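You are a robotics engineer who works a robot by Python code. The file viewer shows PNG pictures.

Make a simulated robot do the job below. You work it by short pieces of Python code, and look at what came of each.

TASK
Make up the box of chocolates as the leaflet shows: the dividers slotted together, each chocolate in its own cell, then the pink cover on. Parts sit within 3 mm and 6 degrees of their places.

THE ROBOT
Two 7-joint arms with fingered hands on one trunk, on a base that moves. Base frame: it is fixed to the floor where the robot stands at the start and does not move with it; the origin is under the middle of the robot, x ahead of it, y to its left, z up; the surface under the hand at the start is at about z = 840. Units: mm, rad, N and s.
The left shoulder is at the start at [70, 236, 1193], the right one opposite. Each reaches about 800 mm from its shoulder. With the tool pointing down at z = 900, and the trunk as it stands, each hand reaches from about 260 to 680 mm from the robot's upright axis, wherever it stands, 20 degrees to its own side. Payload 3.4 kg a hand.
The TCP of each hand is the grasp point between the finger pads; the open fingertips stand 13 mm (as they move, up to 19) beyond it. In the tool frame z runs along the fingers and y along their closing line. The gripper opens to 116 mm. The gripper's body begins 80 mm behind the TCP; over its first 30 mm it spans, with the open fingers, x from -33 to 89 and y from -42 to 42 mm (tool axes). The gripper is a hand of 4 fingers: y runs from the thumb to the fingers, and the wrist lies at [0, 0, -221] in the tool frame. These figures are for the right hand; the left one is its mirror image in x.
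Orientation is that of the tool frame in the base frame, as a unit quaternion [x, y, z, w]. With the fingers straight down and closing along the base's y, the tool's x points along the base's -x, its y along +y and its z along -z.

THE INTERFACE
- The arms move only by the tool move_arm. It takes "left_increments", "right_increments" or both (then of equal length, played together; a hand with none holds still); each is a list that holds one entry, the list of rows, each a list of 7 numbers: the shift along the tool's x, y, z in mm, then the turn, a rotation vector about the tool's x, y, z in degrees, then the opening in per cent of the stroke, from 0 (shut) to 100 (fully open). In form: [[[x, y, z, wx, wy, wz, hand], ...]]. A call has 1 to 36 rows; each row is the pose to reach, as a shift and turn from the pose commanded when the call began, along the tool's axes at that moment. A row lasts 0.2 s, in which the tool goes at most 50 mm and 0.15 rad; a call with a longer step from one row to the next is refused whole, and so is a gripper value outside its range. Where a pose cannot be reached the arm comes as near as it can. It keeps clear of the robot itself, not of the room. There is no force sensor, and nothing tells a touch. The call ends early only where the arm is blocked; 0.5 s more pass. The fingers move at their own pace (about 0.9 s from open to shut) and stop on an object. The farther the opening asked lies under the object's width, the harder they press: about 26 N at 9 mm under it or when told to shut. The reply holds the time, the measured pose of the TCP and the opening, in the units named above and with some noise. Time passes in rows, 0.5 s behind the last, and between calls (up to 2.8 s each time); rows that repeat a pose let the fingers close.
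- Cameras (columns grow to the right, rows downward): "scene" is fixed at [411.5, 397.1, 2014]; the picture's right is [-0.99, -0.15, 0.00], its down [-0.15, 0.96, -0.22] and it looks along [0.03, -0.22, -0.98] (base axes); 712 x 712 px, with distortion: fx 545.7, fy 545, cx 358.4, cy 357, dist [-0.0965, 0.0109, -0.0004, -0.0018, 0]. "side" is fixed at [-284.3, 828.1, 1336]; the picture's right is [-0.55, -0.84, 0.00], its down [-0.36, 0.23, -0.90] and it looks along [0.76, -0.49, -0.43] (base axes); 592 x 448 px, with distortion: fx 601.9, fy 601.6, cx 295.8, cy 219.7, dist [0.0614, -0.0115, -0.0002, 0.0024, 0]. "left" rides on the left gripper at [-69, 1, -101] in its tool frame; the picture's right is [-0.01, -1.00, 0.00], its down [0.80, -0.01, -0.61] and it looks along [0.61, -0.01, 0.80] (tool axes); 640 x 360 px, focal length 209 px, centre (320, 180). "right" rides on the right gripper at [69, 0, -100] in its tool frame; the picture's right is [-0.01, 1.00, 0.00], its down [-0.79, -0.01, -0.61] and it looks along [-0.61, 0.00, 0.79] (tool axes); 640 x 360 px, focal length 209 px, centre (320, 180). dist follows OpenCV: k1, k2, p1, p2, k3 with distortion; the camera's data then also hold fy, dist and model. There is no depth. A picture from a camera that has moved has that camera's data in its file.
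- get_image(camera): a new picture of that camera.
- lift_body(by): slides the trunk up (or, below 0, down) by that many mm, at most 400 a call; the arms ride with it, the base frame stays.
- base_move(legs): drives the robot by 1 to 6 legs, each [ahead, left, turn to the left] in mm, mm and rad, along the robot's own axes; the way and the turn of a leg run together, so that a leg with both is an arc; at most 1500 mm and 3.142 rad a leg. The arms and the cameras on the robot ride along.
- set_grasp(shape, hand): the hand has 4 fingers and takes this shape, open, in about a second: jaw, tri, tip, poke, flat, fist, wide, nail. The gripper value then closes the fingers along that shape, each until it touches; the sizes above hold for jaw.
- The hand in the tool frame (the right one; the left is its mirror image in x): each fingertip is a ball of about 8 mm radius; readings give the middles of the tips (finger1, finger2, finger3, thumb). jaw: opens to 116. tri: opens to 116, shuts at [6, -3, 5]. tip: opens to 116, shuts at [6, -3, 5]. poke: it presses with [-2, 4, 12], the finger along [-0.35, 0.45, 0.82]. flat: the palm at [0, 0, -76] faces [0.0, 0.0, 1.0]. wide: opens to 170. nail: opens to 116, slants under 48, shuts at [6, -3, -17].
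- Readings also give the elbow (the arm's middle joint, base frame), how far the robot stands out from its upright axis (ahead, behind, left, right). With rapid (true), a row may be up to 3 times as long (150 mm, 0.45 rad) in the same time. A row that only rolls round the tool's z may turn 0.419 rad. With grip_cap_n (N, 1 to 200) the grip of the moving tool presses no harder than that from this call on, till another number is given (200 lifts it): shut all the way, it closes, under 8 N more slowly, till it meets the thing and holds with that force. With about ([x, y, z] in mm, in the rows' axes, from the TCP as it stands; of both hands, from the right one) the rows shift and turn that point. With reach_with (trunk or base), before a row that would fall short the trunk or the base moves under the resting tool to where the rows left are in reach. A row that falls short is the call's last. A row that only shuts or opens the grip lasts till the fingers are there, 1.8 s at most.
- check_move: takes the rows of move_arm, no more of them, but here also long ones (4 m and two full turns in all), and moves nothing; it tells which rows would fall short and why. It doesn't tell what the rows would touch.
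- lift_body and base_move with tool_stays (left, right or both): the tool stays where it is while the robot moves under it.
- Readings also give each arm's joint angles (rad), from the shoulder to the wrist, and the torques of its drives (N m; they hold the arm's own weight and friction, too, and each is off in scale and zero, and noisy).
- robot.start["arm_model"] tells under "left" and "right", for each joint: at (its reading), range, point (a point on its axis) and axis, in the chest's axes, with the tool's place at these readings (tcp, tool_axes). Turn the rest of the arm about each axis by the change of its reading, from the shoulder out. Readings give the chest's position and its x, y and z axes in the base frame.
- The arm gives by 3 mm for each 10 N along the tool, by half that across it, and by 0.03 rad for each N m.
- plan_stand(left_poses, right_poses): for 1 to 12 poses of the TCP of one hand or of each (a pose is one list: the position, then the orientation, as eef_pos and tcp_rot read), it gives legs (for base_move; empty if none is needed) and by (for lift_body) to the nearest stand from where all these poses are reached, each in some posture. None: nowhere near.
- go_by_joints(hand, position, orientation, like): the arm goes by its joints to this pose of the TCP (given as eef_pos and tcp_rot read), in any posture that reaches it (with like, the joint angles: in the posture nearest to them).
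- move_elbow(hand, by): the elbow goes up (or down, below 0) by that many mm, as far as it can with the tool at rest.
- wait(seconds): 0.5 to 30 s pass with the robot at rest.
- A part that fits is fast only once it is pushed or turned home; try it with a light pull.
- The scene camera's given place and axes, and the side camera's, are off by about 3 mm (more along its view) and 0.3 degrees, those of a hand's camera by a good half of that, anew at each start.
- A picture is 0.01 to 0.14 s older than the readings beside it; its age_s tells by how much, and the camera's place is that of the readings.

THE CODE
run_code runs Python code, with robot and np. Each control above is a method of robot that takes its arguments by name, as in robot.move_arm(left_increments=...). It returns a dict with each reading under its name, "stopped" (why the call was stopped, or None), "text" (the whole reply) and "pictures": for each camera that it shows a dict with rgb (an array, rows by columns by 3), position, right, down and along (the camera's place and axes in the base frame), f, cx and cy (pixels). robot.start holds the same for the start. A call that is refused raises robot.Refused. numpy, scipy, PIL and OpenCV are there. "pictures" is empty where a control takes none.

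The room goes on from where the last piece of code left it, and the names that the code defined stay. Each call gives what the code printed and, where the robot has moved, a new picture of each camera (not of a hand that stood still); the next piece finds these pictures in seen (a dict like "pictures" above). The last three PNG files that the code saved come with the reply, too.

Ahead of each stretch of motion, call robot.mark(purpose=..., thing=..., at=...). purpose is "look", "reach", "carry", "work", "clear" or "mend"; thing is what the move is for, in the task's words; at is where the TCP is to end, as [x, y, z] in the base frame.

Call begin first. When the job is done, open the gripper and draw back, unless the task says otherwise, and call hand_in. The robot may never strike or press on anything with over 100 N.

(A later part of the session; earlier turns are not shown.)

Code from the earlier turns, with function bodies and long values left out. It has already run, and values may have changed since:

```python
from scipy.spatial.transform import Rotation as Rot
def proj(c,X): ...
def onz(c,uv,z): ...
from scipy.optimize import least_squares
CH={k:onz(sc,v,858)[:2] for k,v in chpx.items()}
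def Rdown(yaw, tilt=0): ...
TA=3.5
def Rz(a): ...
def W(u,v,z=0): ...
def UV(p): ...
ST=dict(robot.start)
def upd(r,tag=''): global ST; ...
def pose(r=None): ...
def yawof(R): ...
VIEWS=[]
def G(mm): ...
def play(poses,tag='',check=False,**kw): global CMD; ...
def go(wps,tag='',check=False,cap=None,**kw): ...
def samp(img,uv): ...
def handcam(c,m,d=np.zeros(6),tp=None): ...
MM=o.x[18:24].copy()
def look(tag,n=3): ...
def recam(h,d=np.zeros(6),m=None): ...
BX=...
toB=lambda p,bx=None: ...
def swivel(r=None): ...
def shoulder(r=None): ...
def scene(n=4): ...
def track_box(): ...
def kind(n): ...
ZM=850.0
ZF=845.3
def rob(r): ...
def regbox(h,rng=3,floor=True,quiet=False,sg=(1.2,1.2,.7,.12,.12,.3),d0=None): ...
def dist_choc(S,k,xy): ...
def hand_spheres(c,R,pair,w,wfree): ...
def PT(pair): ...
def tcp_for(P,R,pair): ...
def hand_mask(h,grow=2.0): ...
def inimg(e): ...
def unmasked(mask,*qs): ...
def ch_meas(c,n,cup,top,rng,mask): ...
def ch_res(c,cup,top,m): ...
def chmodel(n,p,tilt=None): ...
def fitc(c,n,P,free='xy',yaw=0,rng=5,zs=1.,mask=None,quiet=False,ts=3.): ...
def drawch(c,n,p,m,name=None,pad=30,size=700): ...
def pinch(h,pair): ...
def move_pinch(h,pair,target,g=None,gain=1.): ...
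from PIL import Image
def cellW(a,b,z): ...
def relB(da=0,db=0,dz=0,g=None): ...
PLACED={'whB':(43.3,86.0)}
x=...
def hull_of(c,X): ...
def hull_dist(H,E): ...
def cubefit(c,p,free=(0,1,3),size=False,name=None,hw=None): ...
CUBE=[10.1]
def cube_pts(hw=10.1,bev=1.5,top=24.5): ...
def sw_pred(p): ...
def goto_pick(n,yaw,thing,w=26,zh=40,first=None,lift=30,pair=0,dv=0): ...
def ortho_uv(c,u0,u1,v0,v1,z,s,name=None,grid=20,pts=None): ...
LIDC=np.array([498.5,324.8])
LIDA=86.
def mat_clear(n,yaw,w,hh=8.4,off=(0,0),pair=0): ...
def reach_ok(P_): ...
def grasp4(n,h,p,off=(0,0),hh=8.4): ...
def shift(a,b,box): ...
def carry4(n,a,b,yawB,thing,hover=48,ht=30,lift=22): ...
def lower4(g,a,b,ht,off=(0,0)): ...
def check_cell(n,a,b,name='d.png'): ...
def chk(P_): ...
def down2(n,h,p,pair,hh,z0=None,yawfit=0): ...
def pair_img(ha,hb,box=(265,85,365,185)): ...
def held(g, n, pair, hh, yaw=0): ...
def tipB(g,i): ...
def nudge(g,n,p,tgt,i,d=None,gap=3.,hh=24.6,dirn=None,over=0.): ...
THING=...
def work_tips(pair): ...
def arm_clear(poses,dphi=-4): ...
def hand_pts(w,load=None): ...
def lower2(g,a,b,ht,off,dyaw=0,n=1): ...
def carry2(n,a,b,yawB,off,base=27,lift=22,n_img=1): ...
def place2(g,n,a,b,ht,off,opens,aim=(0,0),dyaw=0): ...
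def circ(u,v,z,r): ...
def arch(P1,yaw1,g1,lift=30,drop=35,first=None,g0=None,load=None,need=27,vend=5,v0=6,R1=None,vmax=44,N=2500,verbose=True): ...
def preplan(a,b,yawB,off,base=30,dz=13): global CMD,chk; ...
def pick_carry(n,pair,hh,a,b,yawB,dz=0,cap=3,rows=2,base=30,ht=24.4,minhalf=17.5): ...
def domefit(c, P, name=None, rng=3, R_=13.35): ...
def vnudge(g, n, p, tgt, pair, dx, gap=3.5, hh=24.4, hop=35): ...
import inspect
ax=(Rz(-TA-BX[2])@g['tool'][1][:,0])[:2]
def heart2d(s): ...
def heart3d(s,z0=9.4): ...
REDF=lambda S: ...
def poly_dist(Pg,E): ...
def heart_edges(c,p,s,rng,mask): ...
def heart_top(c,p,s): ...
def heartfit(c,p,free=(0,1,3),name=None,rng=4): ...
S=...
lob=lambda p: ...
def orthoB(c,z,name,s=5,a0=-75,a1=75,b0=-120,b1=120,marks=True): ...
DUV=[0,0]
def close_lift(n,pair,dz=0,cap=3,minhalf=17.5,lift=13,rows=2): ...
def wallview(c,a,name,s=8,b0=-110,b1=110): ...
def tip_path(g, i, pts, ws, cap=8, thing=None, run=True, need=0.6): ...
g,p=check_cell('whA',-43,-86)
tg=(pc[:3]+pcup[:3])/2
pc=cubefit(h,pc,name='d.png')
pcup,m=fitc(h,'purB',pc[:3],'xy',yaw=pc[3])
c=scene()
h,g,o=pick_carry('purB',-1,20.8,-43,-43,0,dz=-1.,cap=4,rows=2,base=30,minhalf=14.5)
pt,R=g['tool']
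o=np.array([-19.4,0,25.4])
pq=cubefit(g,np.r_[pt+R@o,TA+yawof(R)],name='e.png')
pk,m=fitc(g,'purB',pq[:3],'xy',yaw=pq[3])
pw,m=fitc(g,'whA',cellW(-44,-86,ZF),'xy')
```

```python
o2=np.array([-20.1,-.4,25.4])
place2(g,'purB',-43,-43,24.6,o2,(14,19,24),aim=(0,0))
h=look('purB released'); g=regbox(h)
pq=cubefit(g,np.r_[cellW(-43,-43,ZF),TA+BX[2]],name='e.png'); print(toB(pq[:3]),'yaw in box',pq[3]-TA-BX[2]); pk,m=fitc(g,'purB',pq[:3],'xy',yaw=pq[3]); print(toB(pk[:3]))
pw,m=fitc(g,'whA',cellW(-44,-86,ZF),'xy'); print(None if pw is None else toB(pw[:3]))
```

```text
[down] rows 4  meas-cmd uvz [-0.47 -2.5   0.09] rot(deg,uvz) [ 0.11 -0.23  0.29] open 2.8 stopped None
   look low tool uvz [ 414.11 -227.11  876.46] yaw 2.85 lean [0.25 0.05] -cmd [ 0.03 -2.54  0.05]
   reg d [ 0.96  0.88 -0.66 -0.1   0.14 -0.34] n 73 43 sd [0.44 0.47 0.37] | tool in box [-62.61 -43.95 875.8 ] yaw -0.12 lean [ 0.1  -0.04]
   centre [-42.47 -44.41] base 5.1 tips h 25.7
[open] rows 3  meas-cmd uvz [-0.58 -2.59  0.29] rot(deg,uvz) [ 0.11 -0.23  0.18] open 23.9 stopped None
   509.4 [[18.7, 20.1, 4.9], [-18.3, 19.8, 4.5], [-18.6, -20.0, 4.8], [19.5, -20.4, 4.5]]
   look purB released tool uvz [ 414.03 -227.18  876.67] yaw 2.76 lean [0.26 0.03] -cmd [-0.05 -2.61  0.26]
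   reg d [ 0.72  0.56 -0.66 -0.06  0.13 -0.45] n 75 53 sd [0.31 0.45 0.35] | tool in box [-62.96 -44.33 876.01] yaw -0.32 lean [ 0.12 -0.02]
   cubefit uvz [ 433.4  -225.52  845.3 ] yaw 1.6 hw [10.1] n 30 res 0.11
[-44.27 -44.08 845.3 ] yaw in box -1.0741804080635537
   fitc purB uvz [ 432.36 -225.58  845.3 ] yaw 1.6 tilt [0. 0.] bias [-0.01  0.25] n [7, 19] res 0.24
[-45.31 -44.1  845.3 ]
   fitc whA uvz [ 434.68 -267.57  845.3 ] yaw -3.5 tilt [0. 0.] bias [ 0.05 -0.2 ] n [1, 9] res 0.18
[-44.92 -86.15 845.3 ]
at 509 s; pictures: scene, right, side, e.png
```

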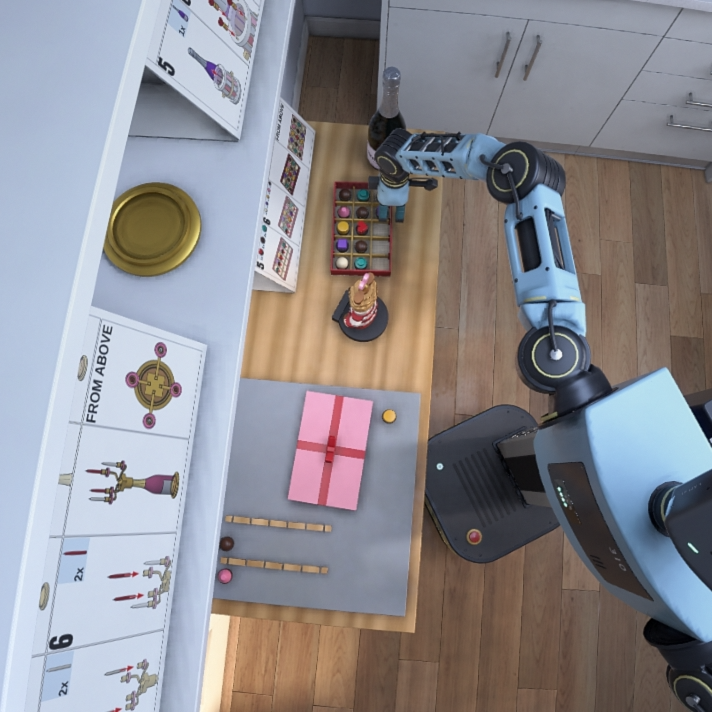

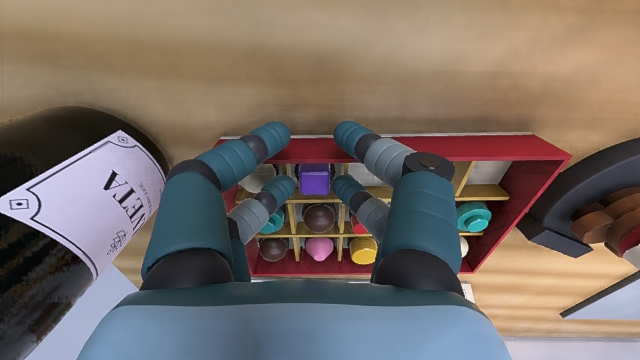

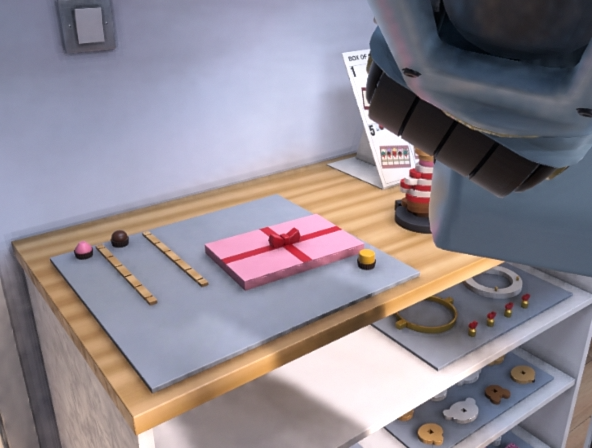

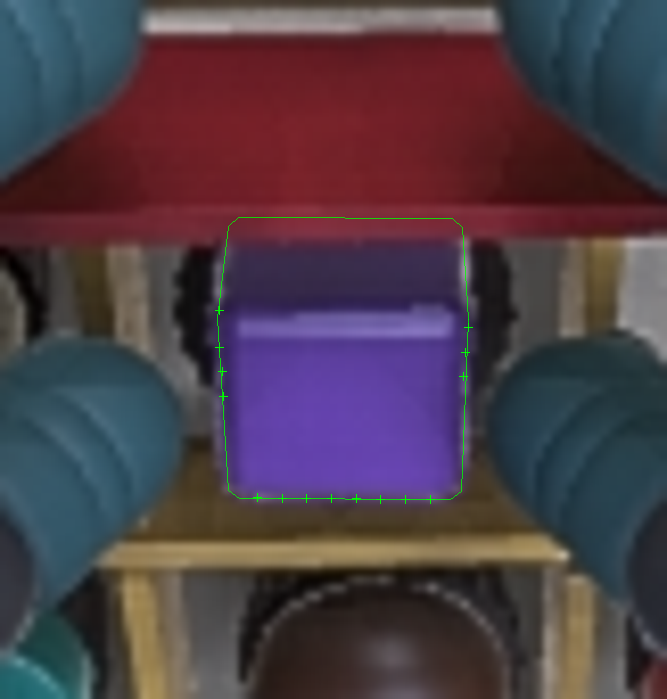

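```python
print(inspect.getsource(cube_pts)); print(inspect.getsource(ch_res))
def cupfit(c,n,P):
    p=np.r_[P[:3],P[3] if len(P)>3 else 0,0,0,0,0]; mask=hand_mask(c)
    for it in range(4):
        cup,top=chmodel(n,p); ok,e=ch_meas(c,n,cup,top,4 if it<2 else 2.5,mask)['outer']
        o=least_squares(lambda q:np.r_[rob((hull_dist(hull_of(c,cup+np.r_[q[:2],0]),e[ok])+q[2])/.5),q[2]/.3],[0,0,0]); p[:2]+=o.x[:2]
    return p[:4],ok.sum()
def prof_line(c,p,z,y=(-5,5),x=np.arange(-16,16,.1)):
    X=np.array([[[xx,yy,z] for xx in x] for yy in np.linspace(*y,9)]); S=samp(c['rgb'].astype(float),proj(c,X@Rz(p[3]).T+p[:3])).mean(0); return x,S
import matplotlib; matplotlib.use('Agg'); import matplotlib.pyplot as plt
fig,ax=plt.subplots(figsize=(10,6))
for tag in ('over purB','purB at grip'):
    v=handcam([v for v in VIEWS if v['tag']==tag][-1],MM); p_,n_=cupfit(v,'purB',np.r_[W(666.5,258.3,ZM),TA+14.4]); print(tag,UV(p_[:3]),n_)
    x,S=prof_line(v,p_,24.5); ax.plot(x,S[:,1],label=tag+' G'); ax.plot(x,S[:,2]-S[:,1],label=tag+' B-G')
x,S=prof_line(g,np.r_[cellW(-43,-44,ZF),TA+BX[2]],24.5); ax.plot(x,S[:,1],'k',label='box G'); ax.plot(x,S[:,2]-S[:,1],'k--',label='box B-G'); ax.legend(); ax.grid(); ax.set_xticks(range(-16,17,2)); fig.savefig('a.png')
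```

```text
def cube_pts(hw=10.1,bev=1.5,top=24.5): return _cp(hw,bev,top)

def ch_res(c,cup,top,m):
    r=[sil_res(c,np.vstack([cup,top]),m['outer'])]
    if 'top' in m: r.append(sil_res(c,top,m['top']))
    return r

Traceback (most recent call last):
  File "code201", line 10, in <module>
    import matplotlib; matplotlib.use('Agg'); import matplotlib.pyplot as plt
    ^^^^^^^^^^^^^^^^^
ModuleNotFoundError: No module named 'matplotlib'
at 509 s; pictures: none, as the robot has not moved
```

```python
def cube_edges(c,p):
    x,S=prof_line(c,p,24.5); G_=S[:,1]; k=(x>-13)&(x<-6); w=np.maximum(G_[k]-(G_[k].max()+np.median(G_[(x>-4)&(x<4)]))/2,0); hl=(x[k]*w).sum()/w.sum()
    D=S[:,2]-S[:,1]; k=(x>6)&(x<15); mid=(np.median(D[(x>3)&(x<6.5)])+np.median(D[(x>12.5)&(x<13.5)]))/2; far=x[k][np.argmax(D[k]<mid)]
    return round(hl,2),round(far,2)
for tag in ('over purB','purB at grip'):
    v=handcam([v for v in VIEWS if v['tag']==tag][-1],MM); p_,n_=cupfit(v,'purB',np.r_[W(666.5,258.3,ZM),TA+14.4]); print(tag,UV(p_[:3]),n_,cube_edges(v,p_))
print('box',cube_edges(g,np.r_[cellW(-43,-44,ZF),TA+BX[2]]))
orthoB(g,ZF+15,'a.png',s=8,a0=-75,a1=35,b0=-112,b1=0)
for k in ('brA','brB'): domefit(g,cellW(*PLACED[k],ZF))
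pk,m=fitc(g,'pinkA',cellW(*PLACED['pinkA'],ZF)); print(toB(pk[:3]))
```

```text
over purB [666.47 257.82 850.  ] 23 (np.float64(-9.67), np.float64(8.7))
purB at grip [666.09 258.35 850.  ] 17 (np.float64(-9.75), np.float64(8.6))
box (np.float64(-10.55), np.float64(7.8))
   domefit [  1.84 -41.85] n 35
   domefit [ 43.4  -87.76] n 36
   fitc pinkA uvz [ 521.68 -219.48  845.3 ] yaw -3.5 tilt [0. 0.] bias [0.11 0.05] n [3, 36] res 0.22
[ 44.19 -42.1  845.3 ]
at 509 s; pictures: a.png
```

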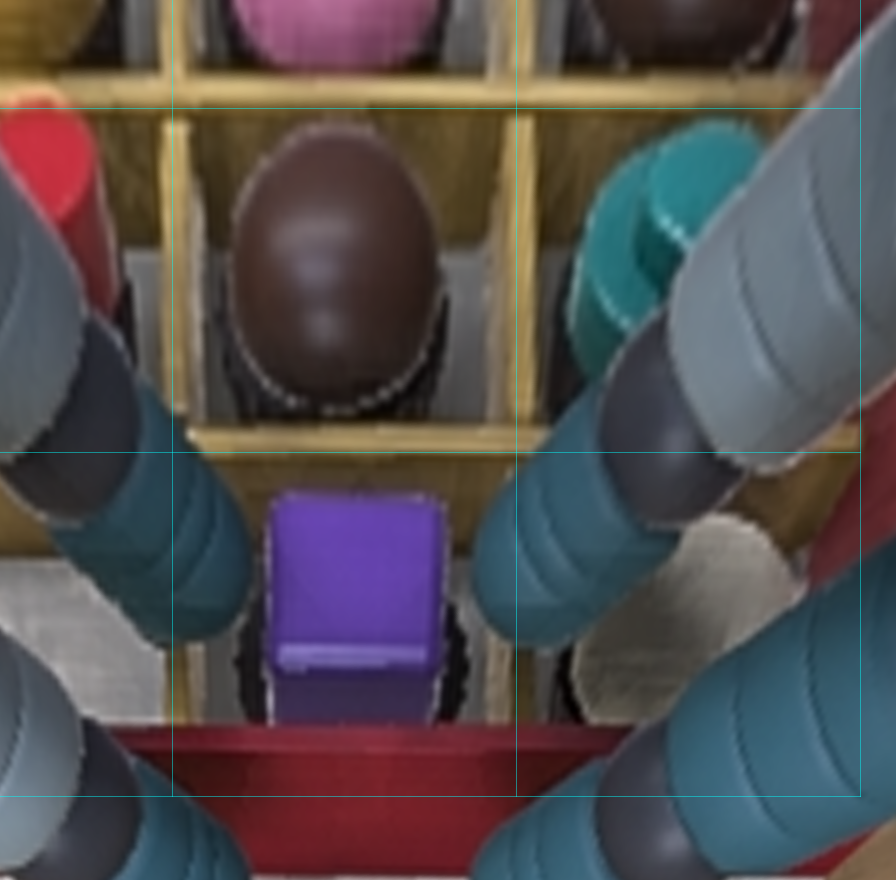

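```python
def scene_report(c,names=None,verbose=True):
    img=c['rgb'].astype(float); O=cellW(0,0,0); ea=cellW(1,0,0)-O; eb=cellW(0,1,0)-O
    def S(a,b,z): 
        A,B=np.meshgrid(a,b,indexing='ij'); return samp(img,proj(c,O+A[...,None]*ea+B[...,None]*eb+[0,0,ZF+z]))
    t=np.arange(-7,7.01,.1); fit={}
    def peak(y):
        y=y-np.percentile(y,25); w=np.maximum(y-.5*y.max(),0); return (t*w).sum()/w.sum()
    gold=lambda S_:S_[...,0]*.5+S_[...,1]*.6-S_[...,2]*1.1
    for a0 in (-21.5,21.5):
        fit[a0]=[(b0,peak(gold(S(a0+t,np.arange(b0-12,b0+12.1,2.),15)).mean(1))) for b0 in (-86,-43,0,43,86)]
        print('long divider',a0,np.round([x[1] for x in fit[a0]],1))
    for a0 in (-67.5,67.5):
        out=[]
        for b0 in (-86,-43,0,43,86):
            P=S(a0+t,np.arange(b0-12,b0+12.1,2.),28.8).mean(1)[:,1]; d=np.gradient(P)*np.sign(a0); w=np.maximum(d-.4*d.max(),0); out.append((t*w).sum()/w.sum())
        fit[a0]=out; print('outer wall',a0,np.round(out,1))
    for b0 in (-64.5,-21.5,21.5,64.5):
        print('short divider',b0,np.round([peak(gold(S(np.arange(a0-12,a0+12.1,2.),b0+t,15)).mean(0)) for a0 in (-43,0,43)],1))
    for n,(a,b) in PLACED.items():
        if names and n not in names: continue
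        a0=43*round(a/43); b0=43*round(b/43); r=np.arange(9,18.1,.25); bs=b0+np.arange(-8,8.1,1.); best=[]
        for d in np.arange(-5,5.01,.1):
            U=S(a0+d+r,bs,10); D=S(a0+d-r,bs,10); best.append(((np.log(U+15)-np.log(D+15))**2).mean())
        print('  %-6s a err %+.1f'%(n,np.arange(-5,5.01,.1)[np.argmin(best)]),' hand cam %+.1f'%(a-a0))
PLACED['whA']=(-44.9,-86.1)
scene_report(c,[k for k in PLACED if k not in('heart','tealA')])
```

```text
long divider -21.5 [ 1.3  1.   0.3 -0.1 -5.2]
long divider 21.5 [1.5 1.1 1.1 0.4 0.1]
outer wall -67.5 [ 1.7  0.9 -0.1 -0.2 -6.5]
outer wall 67.5 [ 1.1  1.   0.1 -0.8 -0.1]
short divider -64.5 [0.1 0.9 1. ]
short divider -21.5 [1.1 2.2 5.4]
short divider 21.5 [ 0.1 -0.1 -0.6]
short divider 64.5 [6.5 0.5 1.3]
  whB    a err -1.6  hand cam +0.0
  purA   a err +0.8  hand cam +1.0
  pinkA  a err -1.2  hand cam +0.7
  yelB   a err +0.4  hand cam +0.0
  brB    a err -0.6  hand cam -0.6
  tealB  a err +0.2  hand cam -0.3
  brC    a err +0.3  hand cam +0.3
  brA    a err +0.8  hand cam +1.1
  whA    a err -1.8  hand cam -1.9
at 509 s; pictures: none, as the robot has not moved
```

```python
def regdiv(g,quiet=False):
    # second step: put the camera where the dividers' bright top faces say it is
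    img=g['rgb'].astype(float); mask=hand_mask(g); O=cellW(0,0,ZF+15); ea=cellW(1,0,ZF+15)-O; eb=cellW(0,1,ZF+15)-O; t=np.arange(-5,5.01,.1); obs=[]
    segs=[('l',a,b+d) for a in(-21.5,21.5) for b in(-86,-43,0,43,86) for d in(-10,0,10)]+[('s',a+d,b) for b in(-64.5,-21.5,21.5,64.5) for a in(-43,0,43) for d in(-10,0,10)]
    for k,a,b in segs:
        n,tt=(ea,eb) if k=='l' else (eb,ea); X0=O+a*ea+b*eb; X=X0+t[:,None,None]*n+np.linspace(-3,3,5)[None,:,None]*tt; uv=proj(g,X)
        E=uv[[15,50,85],2]
        if not (inimg(E).all() and unmasked(mask,E,E).all()): continue
        S=samp(img,uv).mean(1); y=S[:,0]*.5+S[:,1]*.7-S[:,2]*.5; i=15+int(np.argmax(y[15:86])); pk=S[i]
        if not (.74<pk[1]/pk[0]<.97 and .33<pk[2]/pk[0]<.68): continue
        l,r=y[:i].min(),y[i:].min()
        if min(y[i]-l,y[i]-r)<.2*y[i]: continue
        tl=(y[i]+l)/2; tr=(y[i]+r)/2; il=i; ir=i
        while il>0 and y[il]>tl: il-=1
        while ir<100 and y[ir]>tr: ir+=1
        if not 2.<(ir-il)*.1<4.4: continue
        obs.append((k,X0,n,proj(g,X0+n*(t[il]+t[ir])/2)))
    def res(d):
        c=recam(g,d); return np.array([(onz(c,e,ZF+15)-X0)@n for k,X0,n,e in obs])
    o=least_squares(lambda d:np.r_[rob(res(d)/.3),d/np.array([1.5,1.5,1.5,.08,.08,.2])],np.zeros(6)); c=recam(g,o.x); r=res(o.x)
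    if not quiet: print('   regdiv d',np.r_[UV(o.x[:3]),o.x[3:]],'n',sum(k[0]=='l' for k in obs),sum(k[0]=='s' for k in obs),'res %.2f'%np.median(abs(r)),'| tool in box',toB(c['tool'][0]))
    return c
def measure(c,names):
    out={}
    for n in names:
        a,b=PLACED[n]; P=cellW(a,b,ZF)
        try:
            if kind(n)=='heart': p=heartfit(c,np.r_[P,TA+BX[2]+180])
            elif kind(n)=='pur':
                p=np.r_[P,TA+BX[2]]; p=cubefit(c,p); hl,far=cube_edges(c,p); p[:3]+=Rz(p[3])@[((hl+9.7)+(far-8.65))/2,0,0]
            elif n[:2]=='br': p=domefit(c,P)
            else: p,m=fitc(c,n,P,'xy')
            if p is None: continue
        except Exception as e: print(n,'fail',e); continue
        q=toB(p[:3])[:2]; out[n]=q; print('==',n,q.round(1),'err',(q-43*np.round(q/43)).round(1))
    return out
PLACED['purB']=(-44.5,-44)
gd=regdiv(g); r=measure(gd,['purB','whA','brA','pinkA','brB'])
for tag in ('heart free','heart clear'):
    v=regdiv(regbox(handcam([v for v in VIEWS if v['tag']==tag][-1],MM),quiet=True)); measure(v,['heart','yelB','tealA','tealB'])
```

```text
regdiv d [-0.05  0.66 -1.65  0.04  0.05 -0.32] n 14 9 res 0.17 | tool in box [-63.71 -44.19 875.03]
   cubefit uvz [ 431.8  -225.31  845.3 ] yaw 2.0 hw [10.1] n 30 res 0.14
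== purB [-45.4 -43.8] err [-2.4 -0.8]
   fitc whA uvz [ 433.14 -267.27  845.3 ] yaw -3.5 tilt [0. 0.] bias [-0.   -0.23] n [0, 10] res 0.24
== whA [-46.4 -85.8] err [-3.4  0.2]
   domefit [  0.24 -41.53] n 36
== brA [  0.2 -41.5] err [0.2 1.5]
   fitc pinkA uvz [ 519.66 -219.12  845.3 ] yaw -3.5 tilt [0. 0.] bias [ 0.06 -0.02] n [4, 36] res 0.22
== pinkA [ 42.2 -41.7] err [-0.8  1.3]
   domefit [ 41.28 -87.02] n 36
== brB [ 41.3 -87. ] err [-1.7 -1. ]
   regdiv d [-0.21  0.86 -0.78  0.02  0.02 -0.42] n 9 11 res 0.09 | tool in box [-16.84  -0.79 874.07]
   heartfit uvz [ 475.41 -179.85  845.3 ] yaw 181.5 n 51 res 0.14
== heart [-0.2 -0.4] err [-0.2 -0.4]
   fitc yelB uvz [ 518.71 -176.32  845.3 ] yaw -3.5 tilt [0. 0.] bias [-0.01  0.13] n [2, 35] res 0.18
== yelB [43.2  1.1] err [0.2 1.1]
   fitc tealA uvz [471.66 -92.45 845.3 ] yaw -3.5 tilt [0. 0.] bias [-0.08  0.09] n [2, 9] res 0.10
== tealA [ 0.1 87.1] err [0.1 1.1]
   fitc: too few edges [0, 0]
   regdiv d [-0.46  1.26 -1.6   0.01  0.05 -0.51] n 20 19 res 0.14 | tool in box [ -2.84  -1.14 898.4 ]
   heartfit uvz [ 472.85 -180.09  845.3 ] yaw 181.4 n 54 res 0.11
== heart [-2.8 -0.5] err [-2.8 -0.5]
   fitc yelB uvz [ 518.3  -176.45  845.3 ] yaw -3.5 tilt [0. 0.] bias [-0.01  0.12] n [8, 36] res 0.08
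== yelB [42.8  1. ] err [-0.2  1. ]
   fitc tealA uvz [471.84 -92.75 845.3 ] yaw -3.5 tilt [0. 0.] bias [ 0.05 -0.01] n [5, 22] res 0.20
== tealA [ 0.2 86.8] err [0.2 0.8]
   fitc tealB uvz [ 478.65 -264.13  845.3 ] yaw -3.5 tilt [0. 0.] bias [ 0.04 -0.1 ] n [5, 20] res 0.12
== tealB [ -0.8 -84.7] err [-0.8  1.3]
at 509 s; pictures: none, as the robot has not moved
```

```python
PLACED.update(brA=(.2,-41.5),pinkA=(42.2,-41.7),brB=(41.3,-87),heart=(-.2,-.4),yelB=(43,1.1),tealA=(.2,86.9),tealB=(-.8,-84.7),whA=(-46.4,-85.8),purB=(-45.4,-43.8))
def view(tag,n=3):
    h=look(tag,n); g=regbox(h,quiet=True); gd=regdiv(g); return g,gd
robot.mark(purpose='work',thing=THING['pu'],at=[float(x) for x in relB(2.4,1,-.8)[0]])
play([relB(0,.2,-.8,G(9))]*3+[relB(1.2,.6,-.8,G(9)),relB(2.5,1.,-.8,G(9))],'grip and slide',grip_cap_n=3); print(ST['right_fingertips'])
g,gd=view('purB slid'); r=measure(gd,['purB'])
```

```text
[grip and slide] rows 5  meas-cmd uvz [-0.42 -2.06 -0.51] rot(deg,uvz) [ 0.11 -0.34  0.18] open 16.4 stopped None
[[18.5, 11.9, 3.6], [-18.6, 16.9, 3.9], [-18.3, -15.9, 5.3], [18.8, -13.9, 3.3]]
   look purB slid tool uvz [ 416.58 -225.32  875.06] yaw 2.74 lean [0.31 0.05] -cmd [ 0.05 -1.86 -0.55]
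   regdiv d [ 0.12  1.24 -1.26  0.04  0.04 -0.34] n 12 8 res 0.19 | tool in box [-60.88 -41.88 873.8 ]
   cubefit uvz [ 433.95 -223.3   845.3 ] yaw 1.6 hw [10.1] n 19 res 0.02
== purB [-43.2 -41.9] err [-0.2  1.1]
at 517 s; pictures: scene, right, side
```

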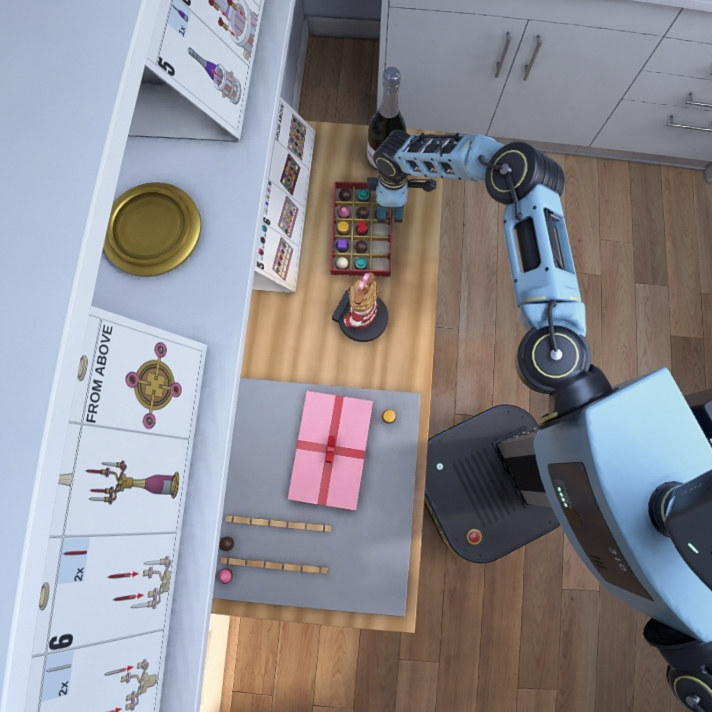

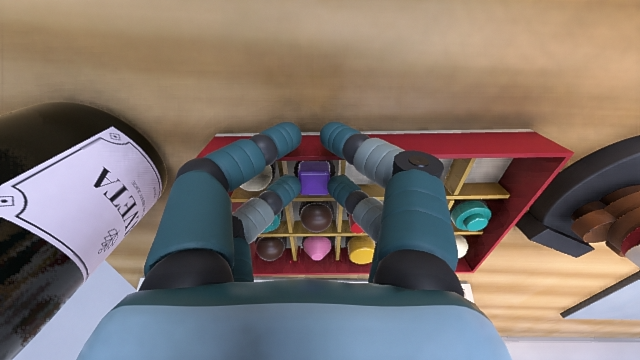

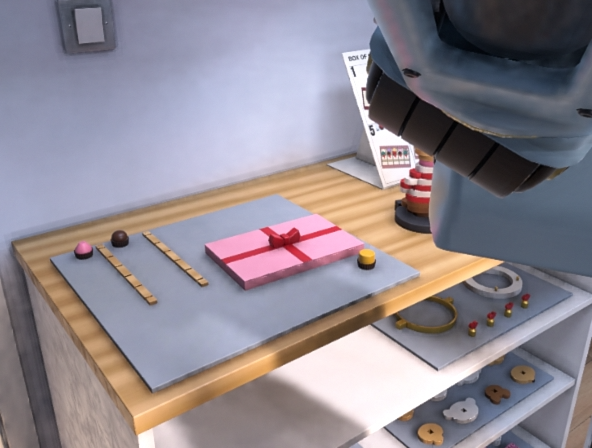

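```python
robot.mark(purpose='clear',thing=THING['pu'],at=[float(x) for x in relB(0,0,16)[0]])
PLACED['purB']=(-43.2,-42.2)
pt=toB(gd['tool'][0]); pin=toB(pinch(gd,-1)); pin[2]-=ZF+.3; print(pin)
d=np.array([-54.3,-85.8,34.])-pin
play([relB(0,-.4,0,G(18)),relB(0,-.4,.5,G(24)),relB(0,-.4,7,G(24)),relB(0,-2,16,G(24))],'open')
robot.mark(purpose='work',thing=THING['wh'],at=[float(x) for x in relB(d[0],d[1]+2,d[2]-16)[0]])
d-=[0,-2,16]
play([relB(d[0]*.2,d[1]*.25,2,G(16)),relB(d[0]*.6,d[1]*.65,2,G(6)),relB(d[0]*.9,d[1]*.93,0,0),relB(d[0],d[1],d[2],0)],'over white',grip_cap_n=8)
g,gd=view('over whA'); r=measure(gd,['whA','purB']); print('pinch',toB(pinch(gd,-1))-[0,0,ZF+.3],toB(pinch(g,-1))-[0,0,ZF+.3],ST['right_fingertips'])
orthoB(gd,ZF+15,'a.png',s=8,a0=-75,a1=0,b0=-120,b1=-20)
```

```text
[-41.86 -41.75  23.79]
[open] rows 4  meas-cmd uvz [-0.21 -1.69 -1.61] rot(deg,uvz) [-0.   -0.23  0.18] open 23.9 stopped None
[over white] rows 4  meas-cmd uvz [ 0.71 -2.6  -0.52] rot(deg,uvz) [ 0.11 -0.34  0.18] open 0.1 stopped None
   look over whA tool uvz [ 406.79 -270.54  885.1 ] yaw 2.76 lean [0.3  0.02] -cmd [ 0.66 -2.5  -0.72]
   regdiv d [-0.04  2.32 -1.85  0.01  0.09 -0.46] n 14 11 res 0.11 | tool in box [-72.85 -85.52 883.25]
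   fitc whA uvz [ 434.99 -266.15  845.3 ] yaw -3.5 tilt [0. 0.] bias [ 0.12 -0.03] n [5, 5] res 0.14
== whA [-44.5 -84.7] err [-1.5  1.3]
   cubefit uvz [ 435.43 -218.54  845.3 ] yaw -5.8 hw [10.1] n 9 res 0.25
== purB [-42.6 -37.1] err [0.4 5.9]
pinch [-53.83 -85.43  33.22] [-53.17 -85.97  34.9 ] [[19.1, 8.1, 4.5], [-18.9, 6.8, 5.0], [-19.1, -6.2, 5.2], [18.7, -4.6, 5.0]]
at 521 s; pictures: scene, right, side, a.png
```

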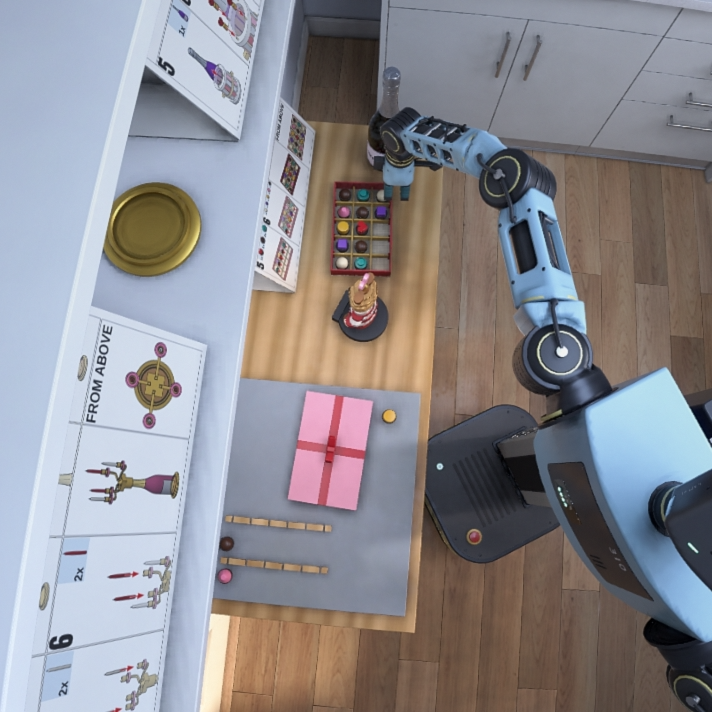

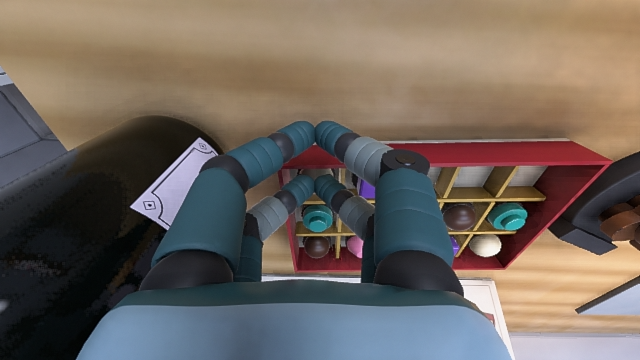

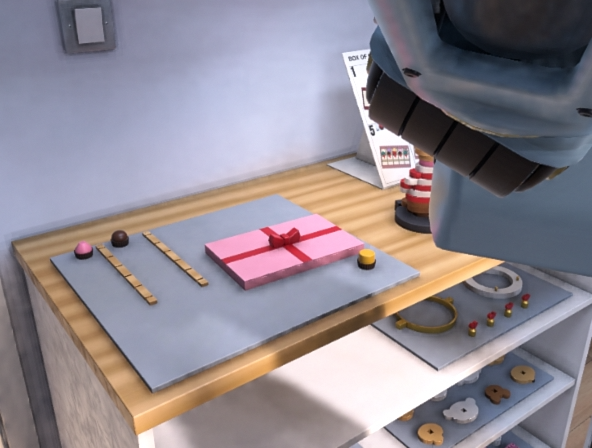

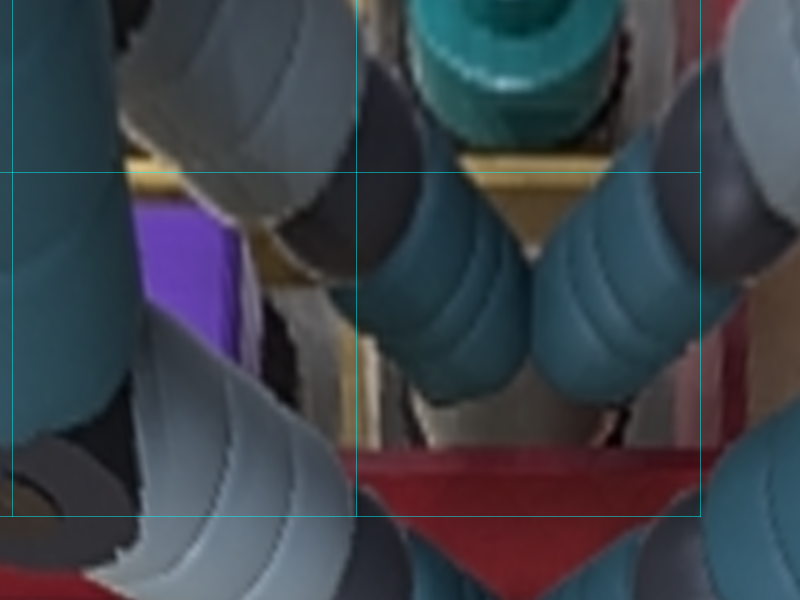

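```python
play([relB(-.3,-.4,-2.5),relB(-.3,-.4,-4.2),relB(1.2,-.4,-4.2),relB(2.8,-.4,-4.2)],'drag')
g,gd=view('whA dragged'); print('pinch',toB(pinch(gd,-1))-[0,0,ZF+.3],toB(pinch(g,-1))-[0,0,ZF+.3],ST['right_fingertips'])
orthoB(gd,ZF+15,'a.png',s=8,a0=-75,a1=0,b0=-120,b1=-20); print(toB(gd['position']))
```

```text
[drag] rows 4  meas-cmd uvz [-0.43 -2.73 -0.62] rot(deg,uvz) [ 0.11 -0.23  0.18] open 0.1 stopped None
   look whA dragged tool uvz [ 408.61 -271.01  880.95] yaw 2.72 lean [0.24 0.05] -cmd [-0.33 -2.69 -0.68]
   regdiv d [ 0.29  1.53 -1.69  0.    0.1  -0.47] n 13 12 res 0.14 | tool in box [-70.75 -86.87 879.26]
pinch [-51.74 -86.79  29.21] [-51.31 -87.07  30.74] [[19.1, 6.9, 3.5], [-19.1, 6.4, 3.6], [-19.0, -5.2, 4.2], [19.1, -3.5, 4.3]]
[-142.23  -82.24  983.77]
at 522 s; pictures: scene, right, side, a.png
```

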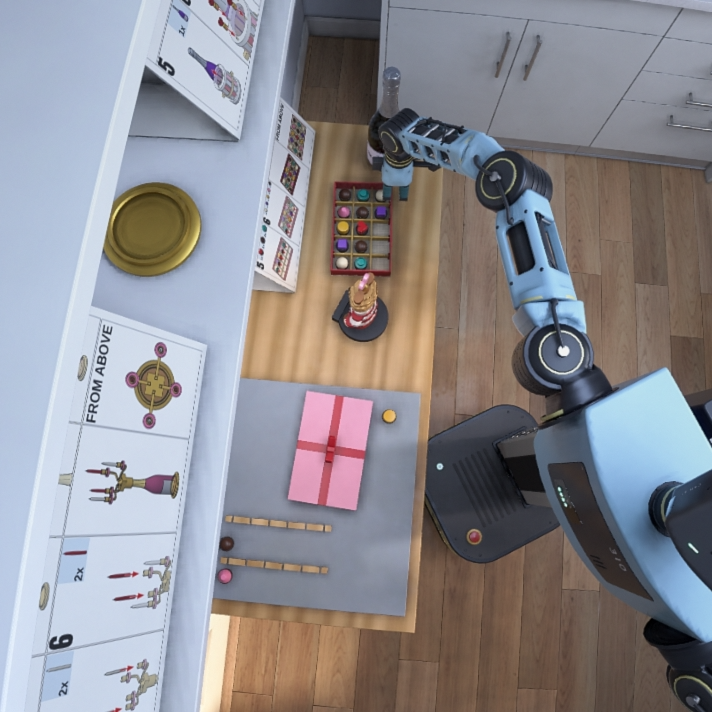

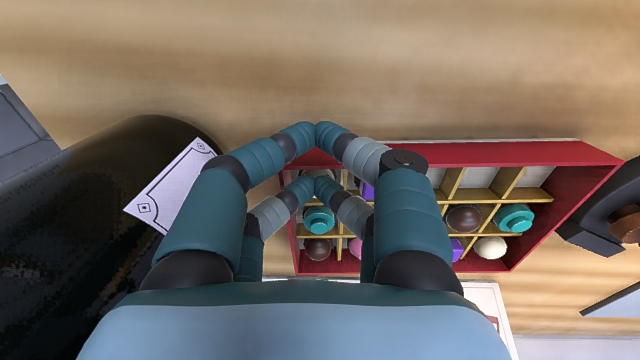

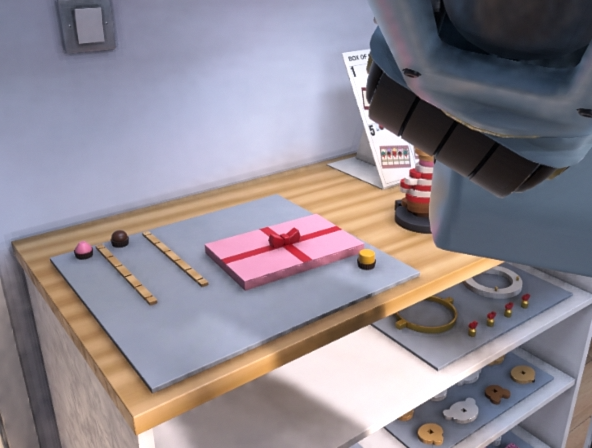

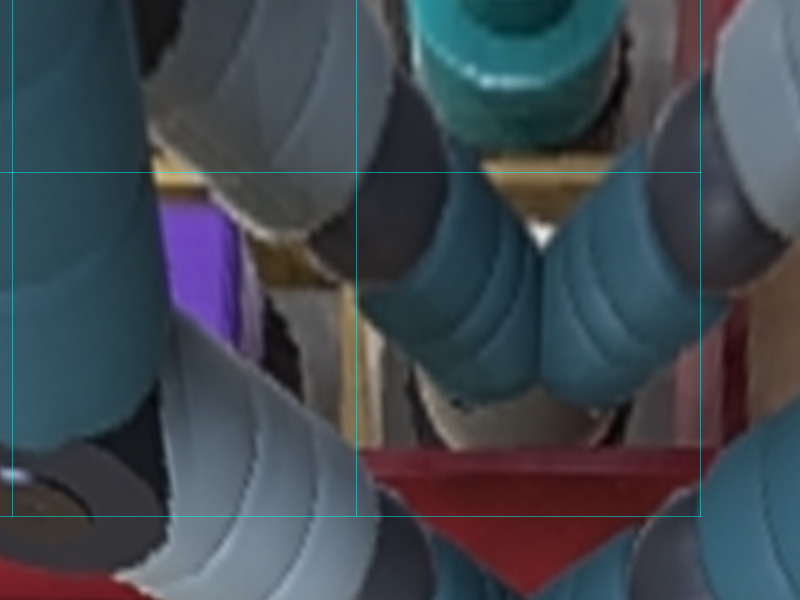

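```python
PLACED['whA']=(-43.5,-86)
print([(y,round(mat_clear('yelA',y,32,hh=20,pair=-1),1)) for y in range(-60,61,20)])
h=goto_pick('yelA',10,THING['ye'],32,zh=42,pair=-1,first=relB(-.5,0,14))
p,m=fitc(h,'yelA',np.r_[CH['yelA'],ZM],'xy'); drawch(h,'yelA',p,m,'e.png')
assert np.linalg.norm(p[:2]-CH['yelA'])<5
c=scene(); orthoB(c,ZF+15,'a.png',s=4)
```

```text
[(-60, np.float64(10.3)), (-40, np.float64(16.4)), (-20, np.float64(24.6)), (0, np.float64(29.8)), (20, np.float64(21.2)), (40, np.float64(13.6)), (60, np.float64(8.6))]
Traceback (most recent call last):
  File "code208", line 3, in <module>
    h=goto_pick('yelA',10,THING['ye'],32,zh=42,pair=-1,first=relB(-.5,0,14))
  File "code102", line 5, in goto_pick
    P_=arch(P1,yaw,G(w),first=first,lift=lift)
  File "code159", line 29, in arch
    raise RuntimeError('no path %s %s'%(lim,alim))
RuntimeError: no path {'stack': 27, 'bottle': 25, 'shelf': 20, 'leaf': 45} 105
at 522 s; pictures: none, as the robot has not moved
```

```python
c=scene(); ims=[ortho_uv(c,-350,400,0,750,z,.9,grid=50) for z in (150,350)]
im=Image.new('RGB',(1350,675)); [im.paste(x,(675*i,0)) for i,x in enumerate(ims)]; im.save('a.png')
print(UV(shoulder()),UV(np.array(ST['chest position'])),ST['text'][:900]); print(robot.start['stands out'])
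print(UV(np.array(ST['left_eef_pos'])) if 'left_eef_pos' in ST else ST.keys())
for n in ('brD','pinkB'): print(n,[(y,round(mat_clear(n,y,36,pair=-1),1)) for y in range(-90,91,15)])
```

```text
[ 179.73  190.07 1274.48] [   1.91  362.06 1274.6 ] time: 522.2
left_eef_pos: [16.7, 927.5, 1203.5]
left_tcp_rot: [-0.289, 0.957, 0.0, -0.001]
left_opening: 116.0
left_shape: jaw
left_fingertips: [[-19.1, 66.7, 4.5], [18.8, 66.7, 4.7], [18.8, -65.5, 4.9], [-19.2, -66.4, 4.8]]
left_joint angles: [0.449, 2.056, -0.267, 1.913, 2.056, -1.627, 1.752]
left_joint torques: [4.45, 9.27, 4.81, -3.21, 0.0, -0.01, 0.02]
left_elbow: [-253.8, 783.5, 1397.9]
right_eef_pos: [424.3, -245.6, 881.0]
right_tcp_rot: [-0.055, 0.998, 0.001, 0.002]
right_opening: 0.1
right_shape: tip
right_fingertips: [[19.1, 6.9, 3.5], [-19.1, 6.4, 3.6], [-19.0, -5.2, 4.2], [19.1, -3.5, 4.3]]
right_joint angles: [1.496, 1.972, -2.34, 0.908, 2.199, -0.965, -2.372]
right_joint torques: [-2.42, 0.18, 2.07, -2.26, 0.23, 0.06, 0.0]
right_elbow: [241.9, -61.4, 1258.3]
right joints allow a turn about the tool's z of: [5.585, -0.698]
trunk travel left (down, up): [-780.0, 160.0]
robot 
[450.0, 263.0, 550.0, 298.0]
[  73.29  924.75 1203.5 ]
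brD [(-90, np.float64(-5.5)), (-75, np.float64(-5.5)), (-60, np.float64(-5.5)), (-45, np.float64(-5.5)), (-30, np.float64(-5.5)), (-15, np.float64(-5.5)), (0, np.float64(-4.5)), (15, np.float64(-3.9)), (30, np.float64(-5.4)), (45, np.float64(-5.5)), (60, np.float64(-5.5)), (75, np.float64(-5.3)), (90, np.float64(-3.1))]
pinkB [(-90, np.float64(14.4)), (-75, np.float64(7.7)), (-60, np.float64(1.5)), (-45, np.float64(-3.4)), (-30, np.float64(-5.5)), (-15, np.float64(-5.5)), (0, np.float64(-5.5)), (15, np.float64(-5.5)), (30, np.float64(-5.5)), (45, np.float64(-5.5)), (60, np.float64(-5.6)), (75, np.float64(-5.5)), (90, np.float64(-4.4))]
at 522 s; pictures: a.png
```

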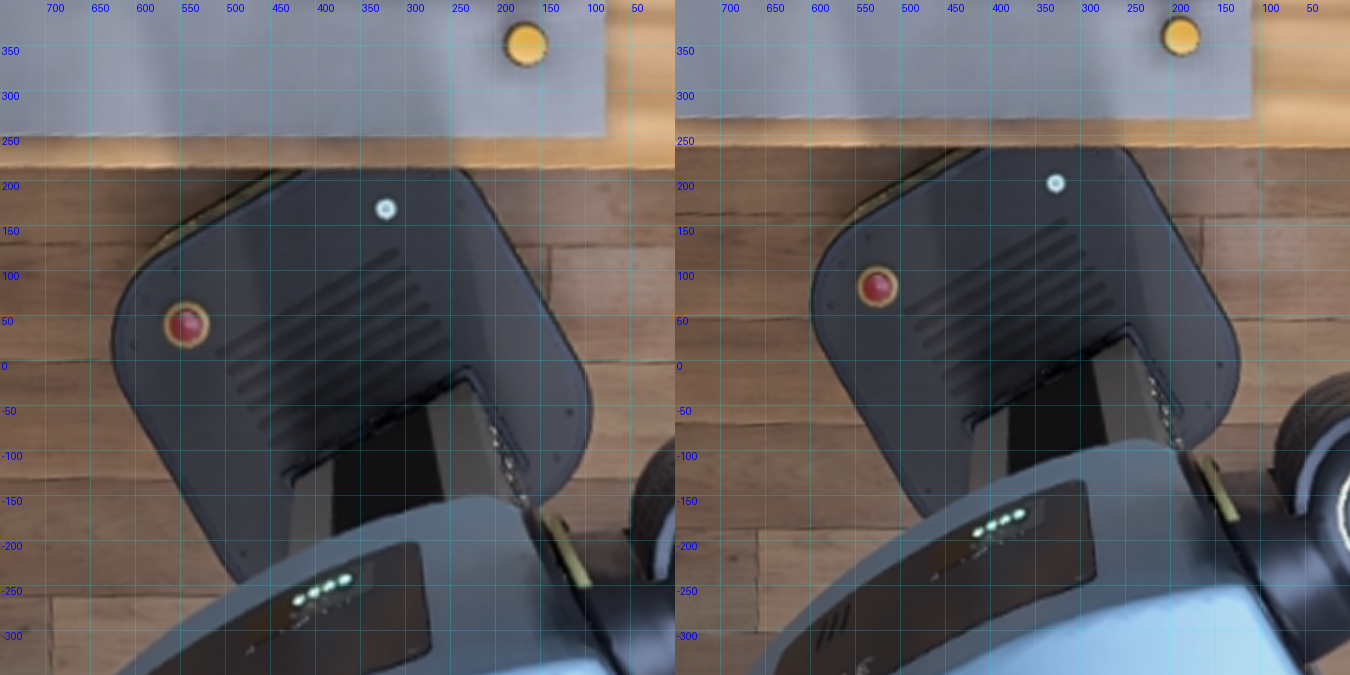

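```python
LEAN=0.
def Ruv(yaw,tx=0,ty=None):
    return Rdown(TA+yaw)@Rot.from_rotvec(np.radians([tx,LEAN if ty is None else ty,0])).as_matrix()
def mat_clear(n,yaw,w,hh=8.4,off=(0,0),pair=0,lean=0):
    c=UV(np.r_[CH[n],0])[:2]+off; R=Rz(yaw)@np.diag([-1.,1,-1])@Rot.from_rotvec(np.radians([0,lean,0])).as_matrix(); out=99
    for ww in (w,w*.75,w*.5,w*.25,0):
        S=hand_spheres(np.r_[c,hh],R,pair,ww if pair==0 else w,ww)
        for k in CH:
            if k!=n and k not in PLACED: out=min(out,dist_choc(S,kind(k),UV(np.r_[CH[k],0])[:2]))
        for v0,v1 in ((479,492.5),(563,576.3)):
            q=np.c_[np.maximum(np.maximum(482-S[:,0],S[:,0]-703),0),np.maximum(np.maximum(v0-S[:,1],S[:,1]-v1),0),np.maximum(S[:,2]-6,0)]
            out=min(out,(np.linalg.norm(q,axis=1)-S[:,3]).min())
        L=(S[:,:2]-LIDC)@Rz(LIDA)[:2,:2]
        q=np.c_[np.maximum(abs(L[:,0])-114.5,0),np.maximum(abs(L[:,1])-71.3,0),np.maximum(S[:,2]-17,0)]
        out=min(out,(np.linalg.norm(q,axis=1)-S[:,3]).min())
    return float(out)
for n in ('brD','pinkB'):
    for ln in (14,18): print(n,ln,[(y,round(mat_clear(n,y,36,pair=-1,lean=ln),1)) for y in range(-90,91,15)])
print(yawof(Ruv(-60,0,18)))
Image.fromarray(robot.get_image(camera='left')['pictures']['left']['rgb']).resize((1280,720)).save('a.png')
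v=handcam([v for v in VIEWS if v['tag']=='over purB'][-1],MM); ortho_uv(v,600,740,460,640,ZM+6,5,'b.png',grid=20)
ortho_uv(c,440,740,460,640,ZM+6,3,'c.png',grid=20)
```

```text
brD 14 [(-90, 3.7), (-75, 3.7), (-60, 0.9), (-45, -0.0), (-30, -0.6), (-15, -3.9), (0, -4.5), (15, -3.9), (30, -1.8), (45, 1.6), (60, 3.7), (75, 3.9), (90, 4.8)]
brD 18 [(-90, 6.2), (-75, 6.2), (-60, 2.6), (-45, 1.5), (-30, -0.6), (-15, -3.9), (0, -4.5), (15, -3.9), (30, -1.9), (45, 1.5), (60, 6.2), (75, 6.5), (90, 7.5)]
pinkB 14 [(-90, 14.1), (-75, 7.1), (-60, 1.2), (-45, -3.4), (-30, -5.5), (-15, -5.5), (0, -5.5), (15, -5.5), (30, -5.5), (45, -1.3), (60, -1.7), (75, 2.9), (90, 3.8)]
pinkB 18 [(-90, 13.7), (-75, 6.8), (-60, 1.0), (-45, -3.4), (-30, -5.5), (-15, -5.5), (0, -5.5), (15, -5.5), (30, -5.5), (45, -1.3), (60, -0.4), (75, 4.3), (90, 6.3)]
-60.00000000000001
at 522 s; pictures: a.png, b.png, c.png
```

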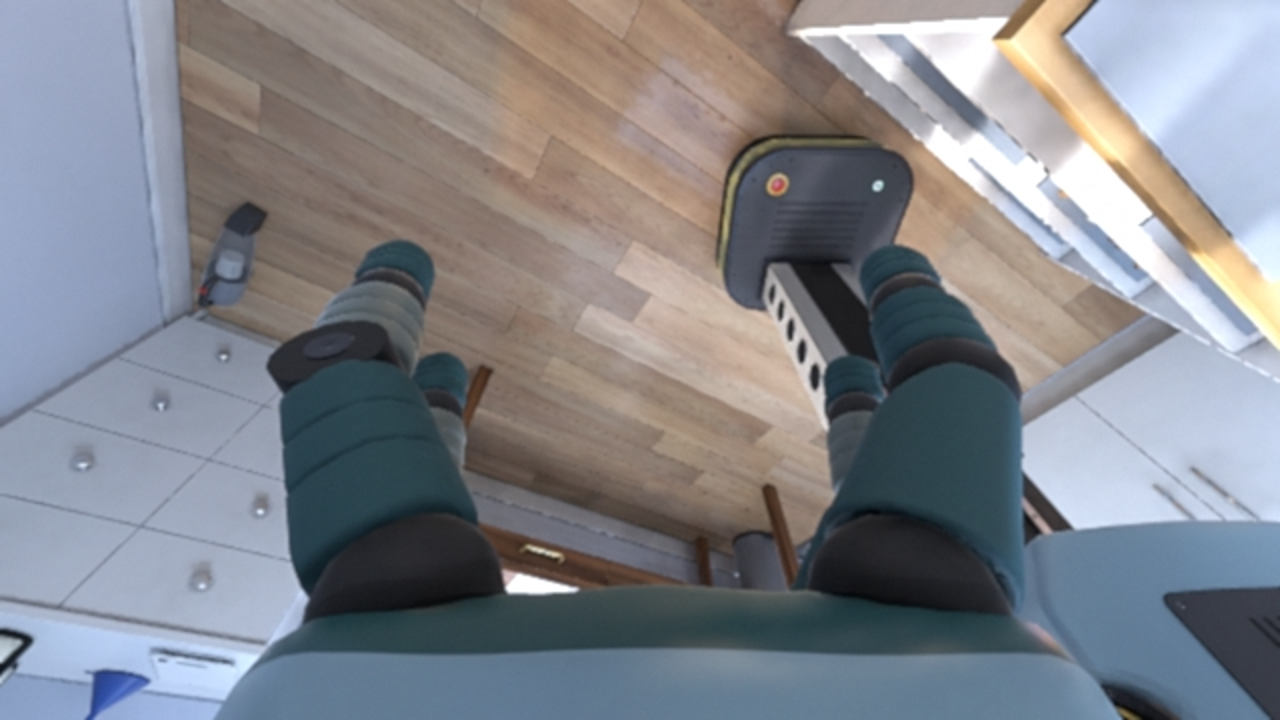

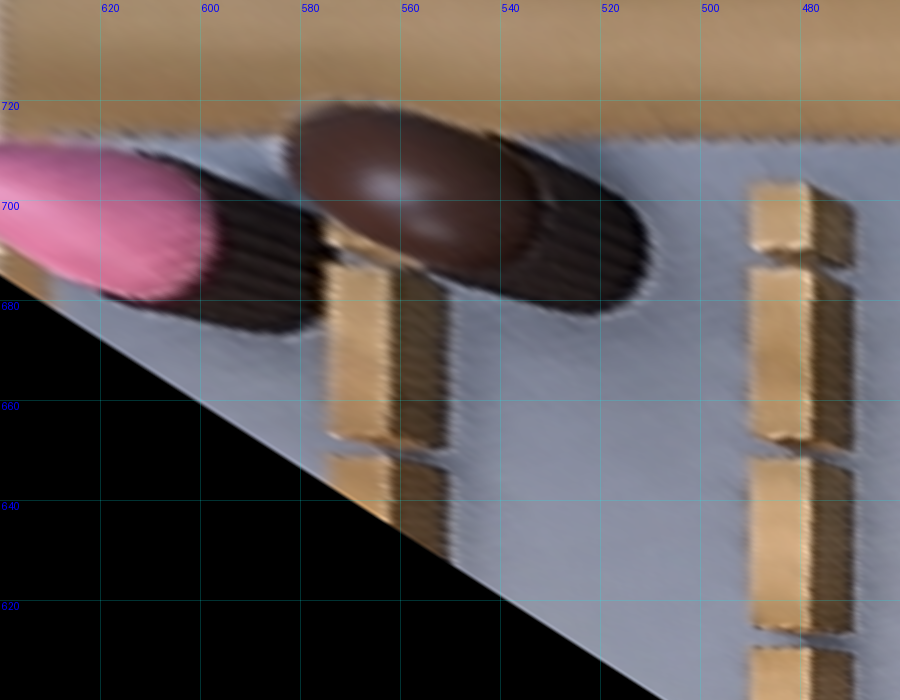

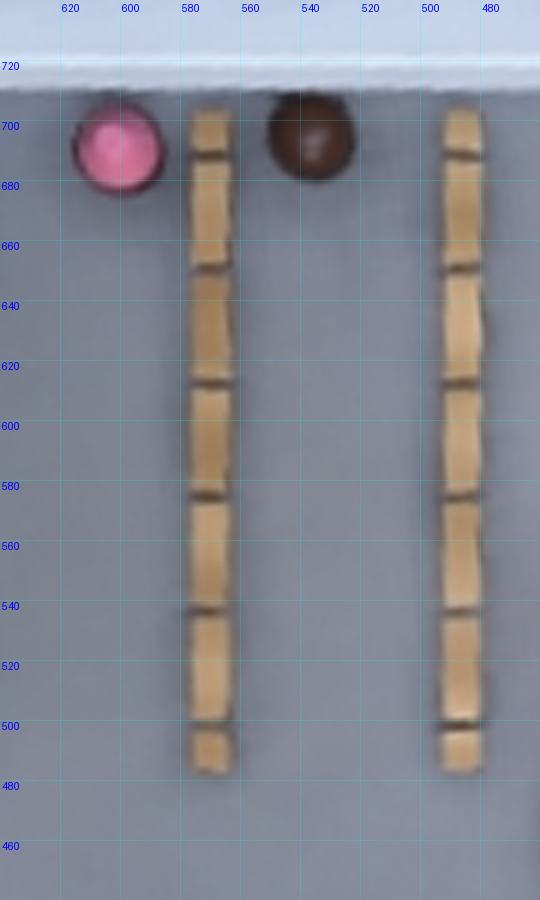

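```python
P1=W(575,150,1012)
P_=arch(P1,-75,G(36),first=relB(-.5,0,14),drop=0,vend=14)
robot.mark(purpose='reach',thing=THING['br'],at=[float(x) for x in tcp_for(np.r_[CH['brD'],ZM+8.4],Ruv(-82,0,16),-1)])
play(P_,'behind figure',check=True); print('elbow',UV(ST['right_elbow']),'swivel',swivel())
c=scene(); orthoB(c,ZF+15,'a.png',s=4)
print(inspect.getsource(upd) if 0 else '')
```

```text
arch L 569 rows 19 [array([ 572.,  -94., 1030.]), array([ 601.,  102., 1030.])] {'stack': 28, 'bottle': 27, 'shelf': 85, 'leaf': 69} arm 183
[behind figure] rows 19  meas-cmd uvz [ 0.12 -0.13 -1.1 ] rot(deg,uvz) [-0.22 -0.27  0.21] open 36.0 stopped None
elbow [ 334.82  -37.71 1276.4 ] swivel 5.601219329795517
at 527 s; pictures: scene, right, side, a.png
```

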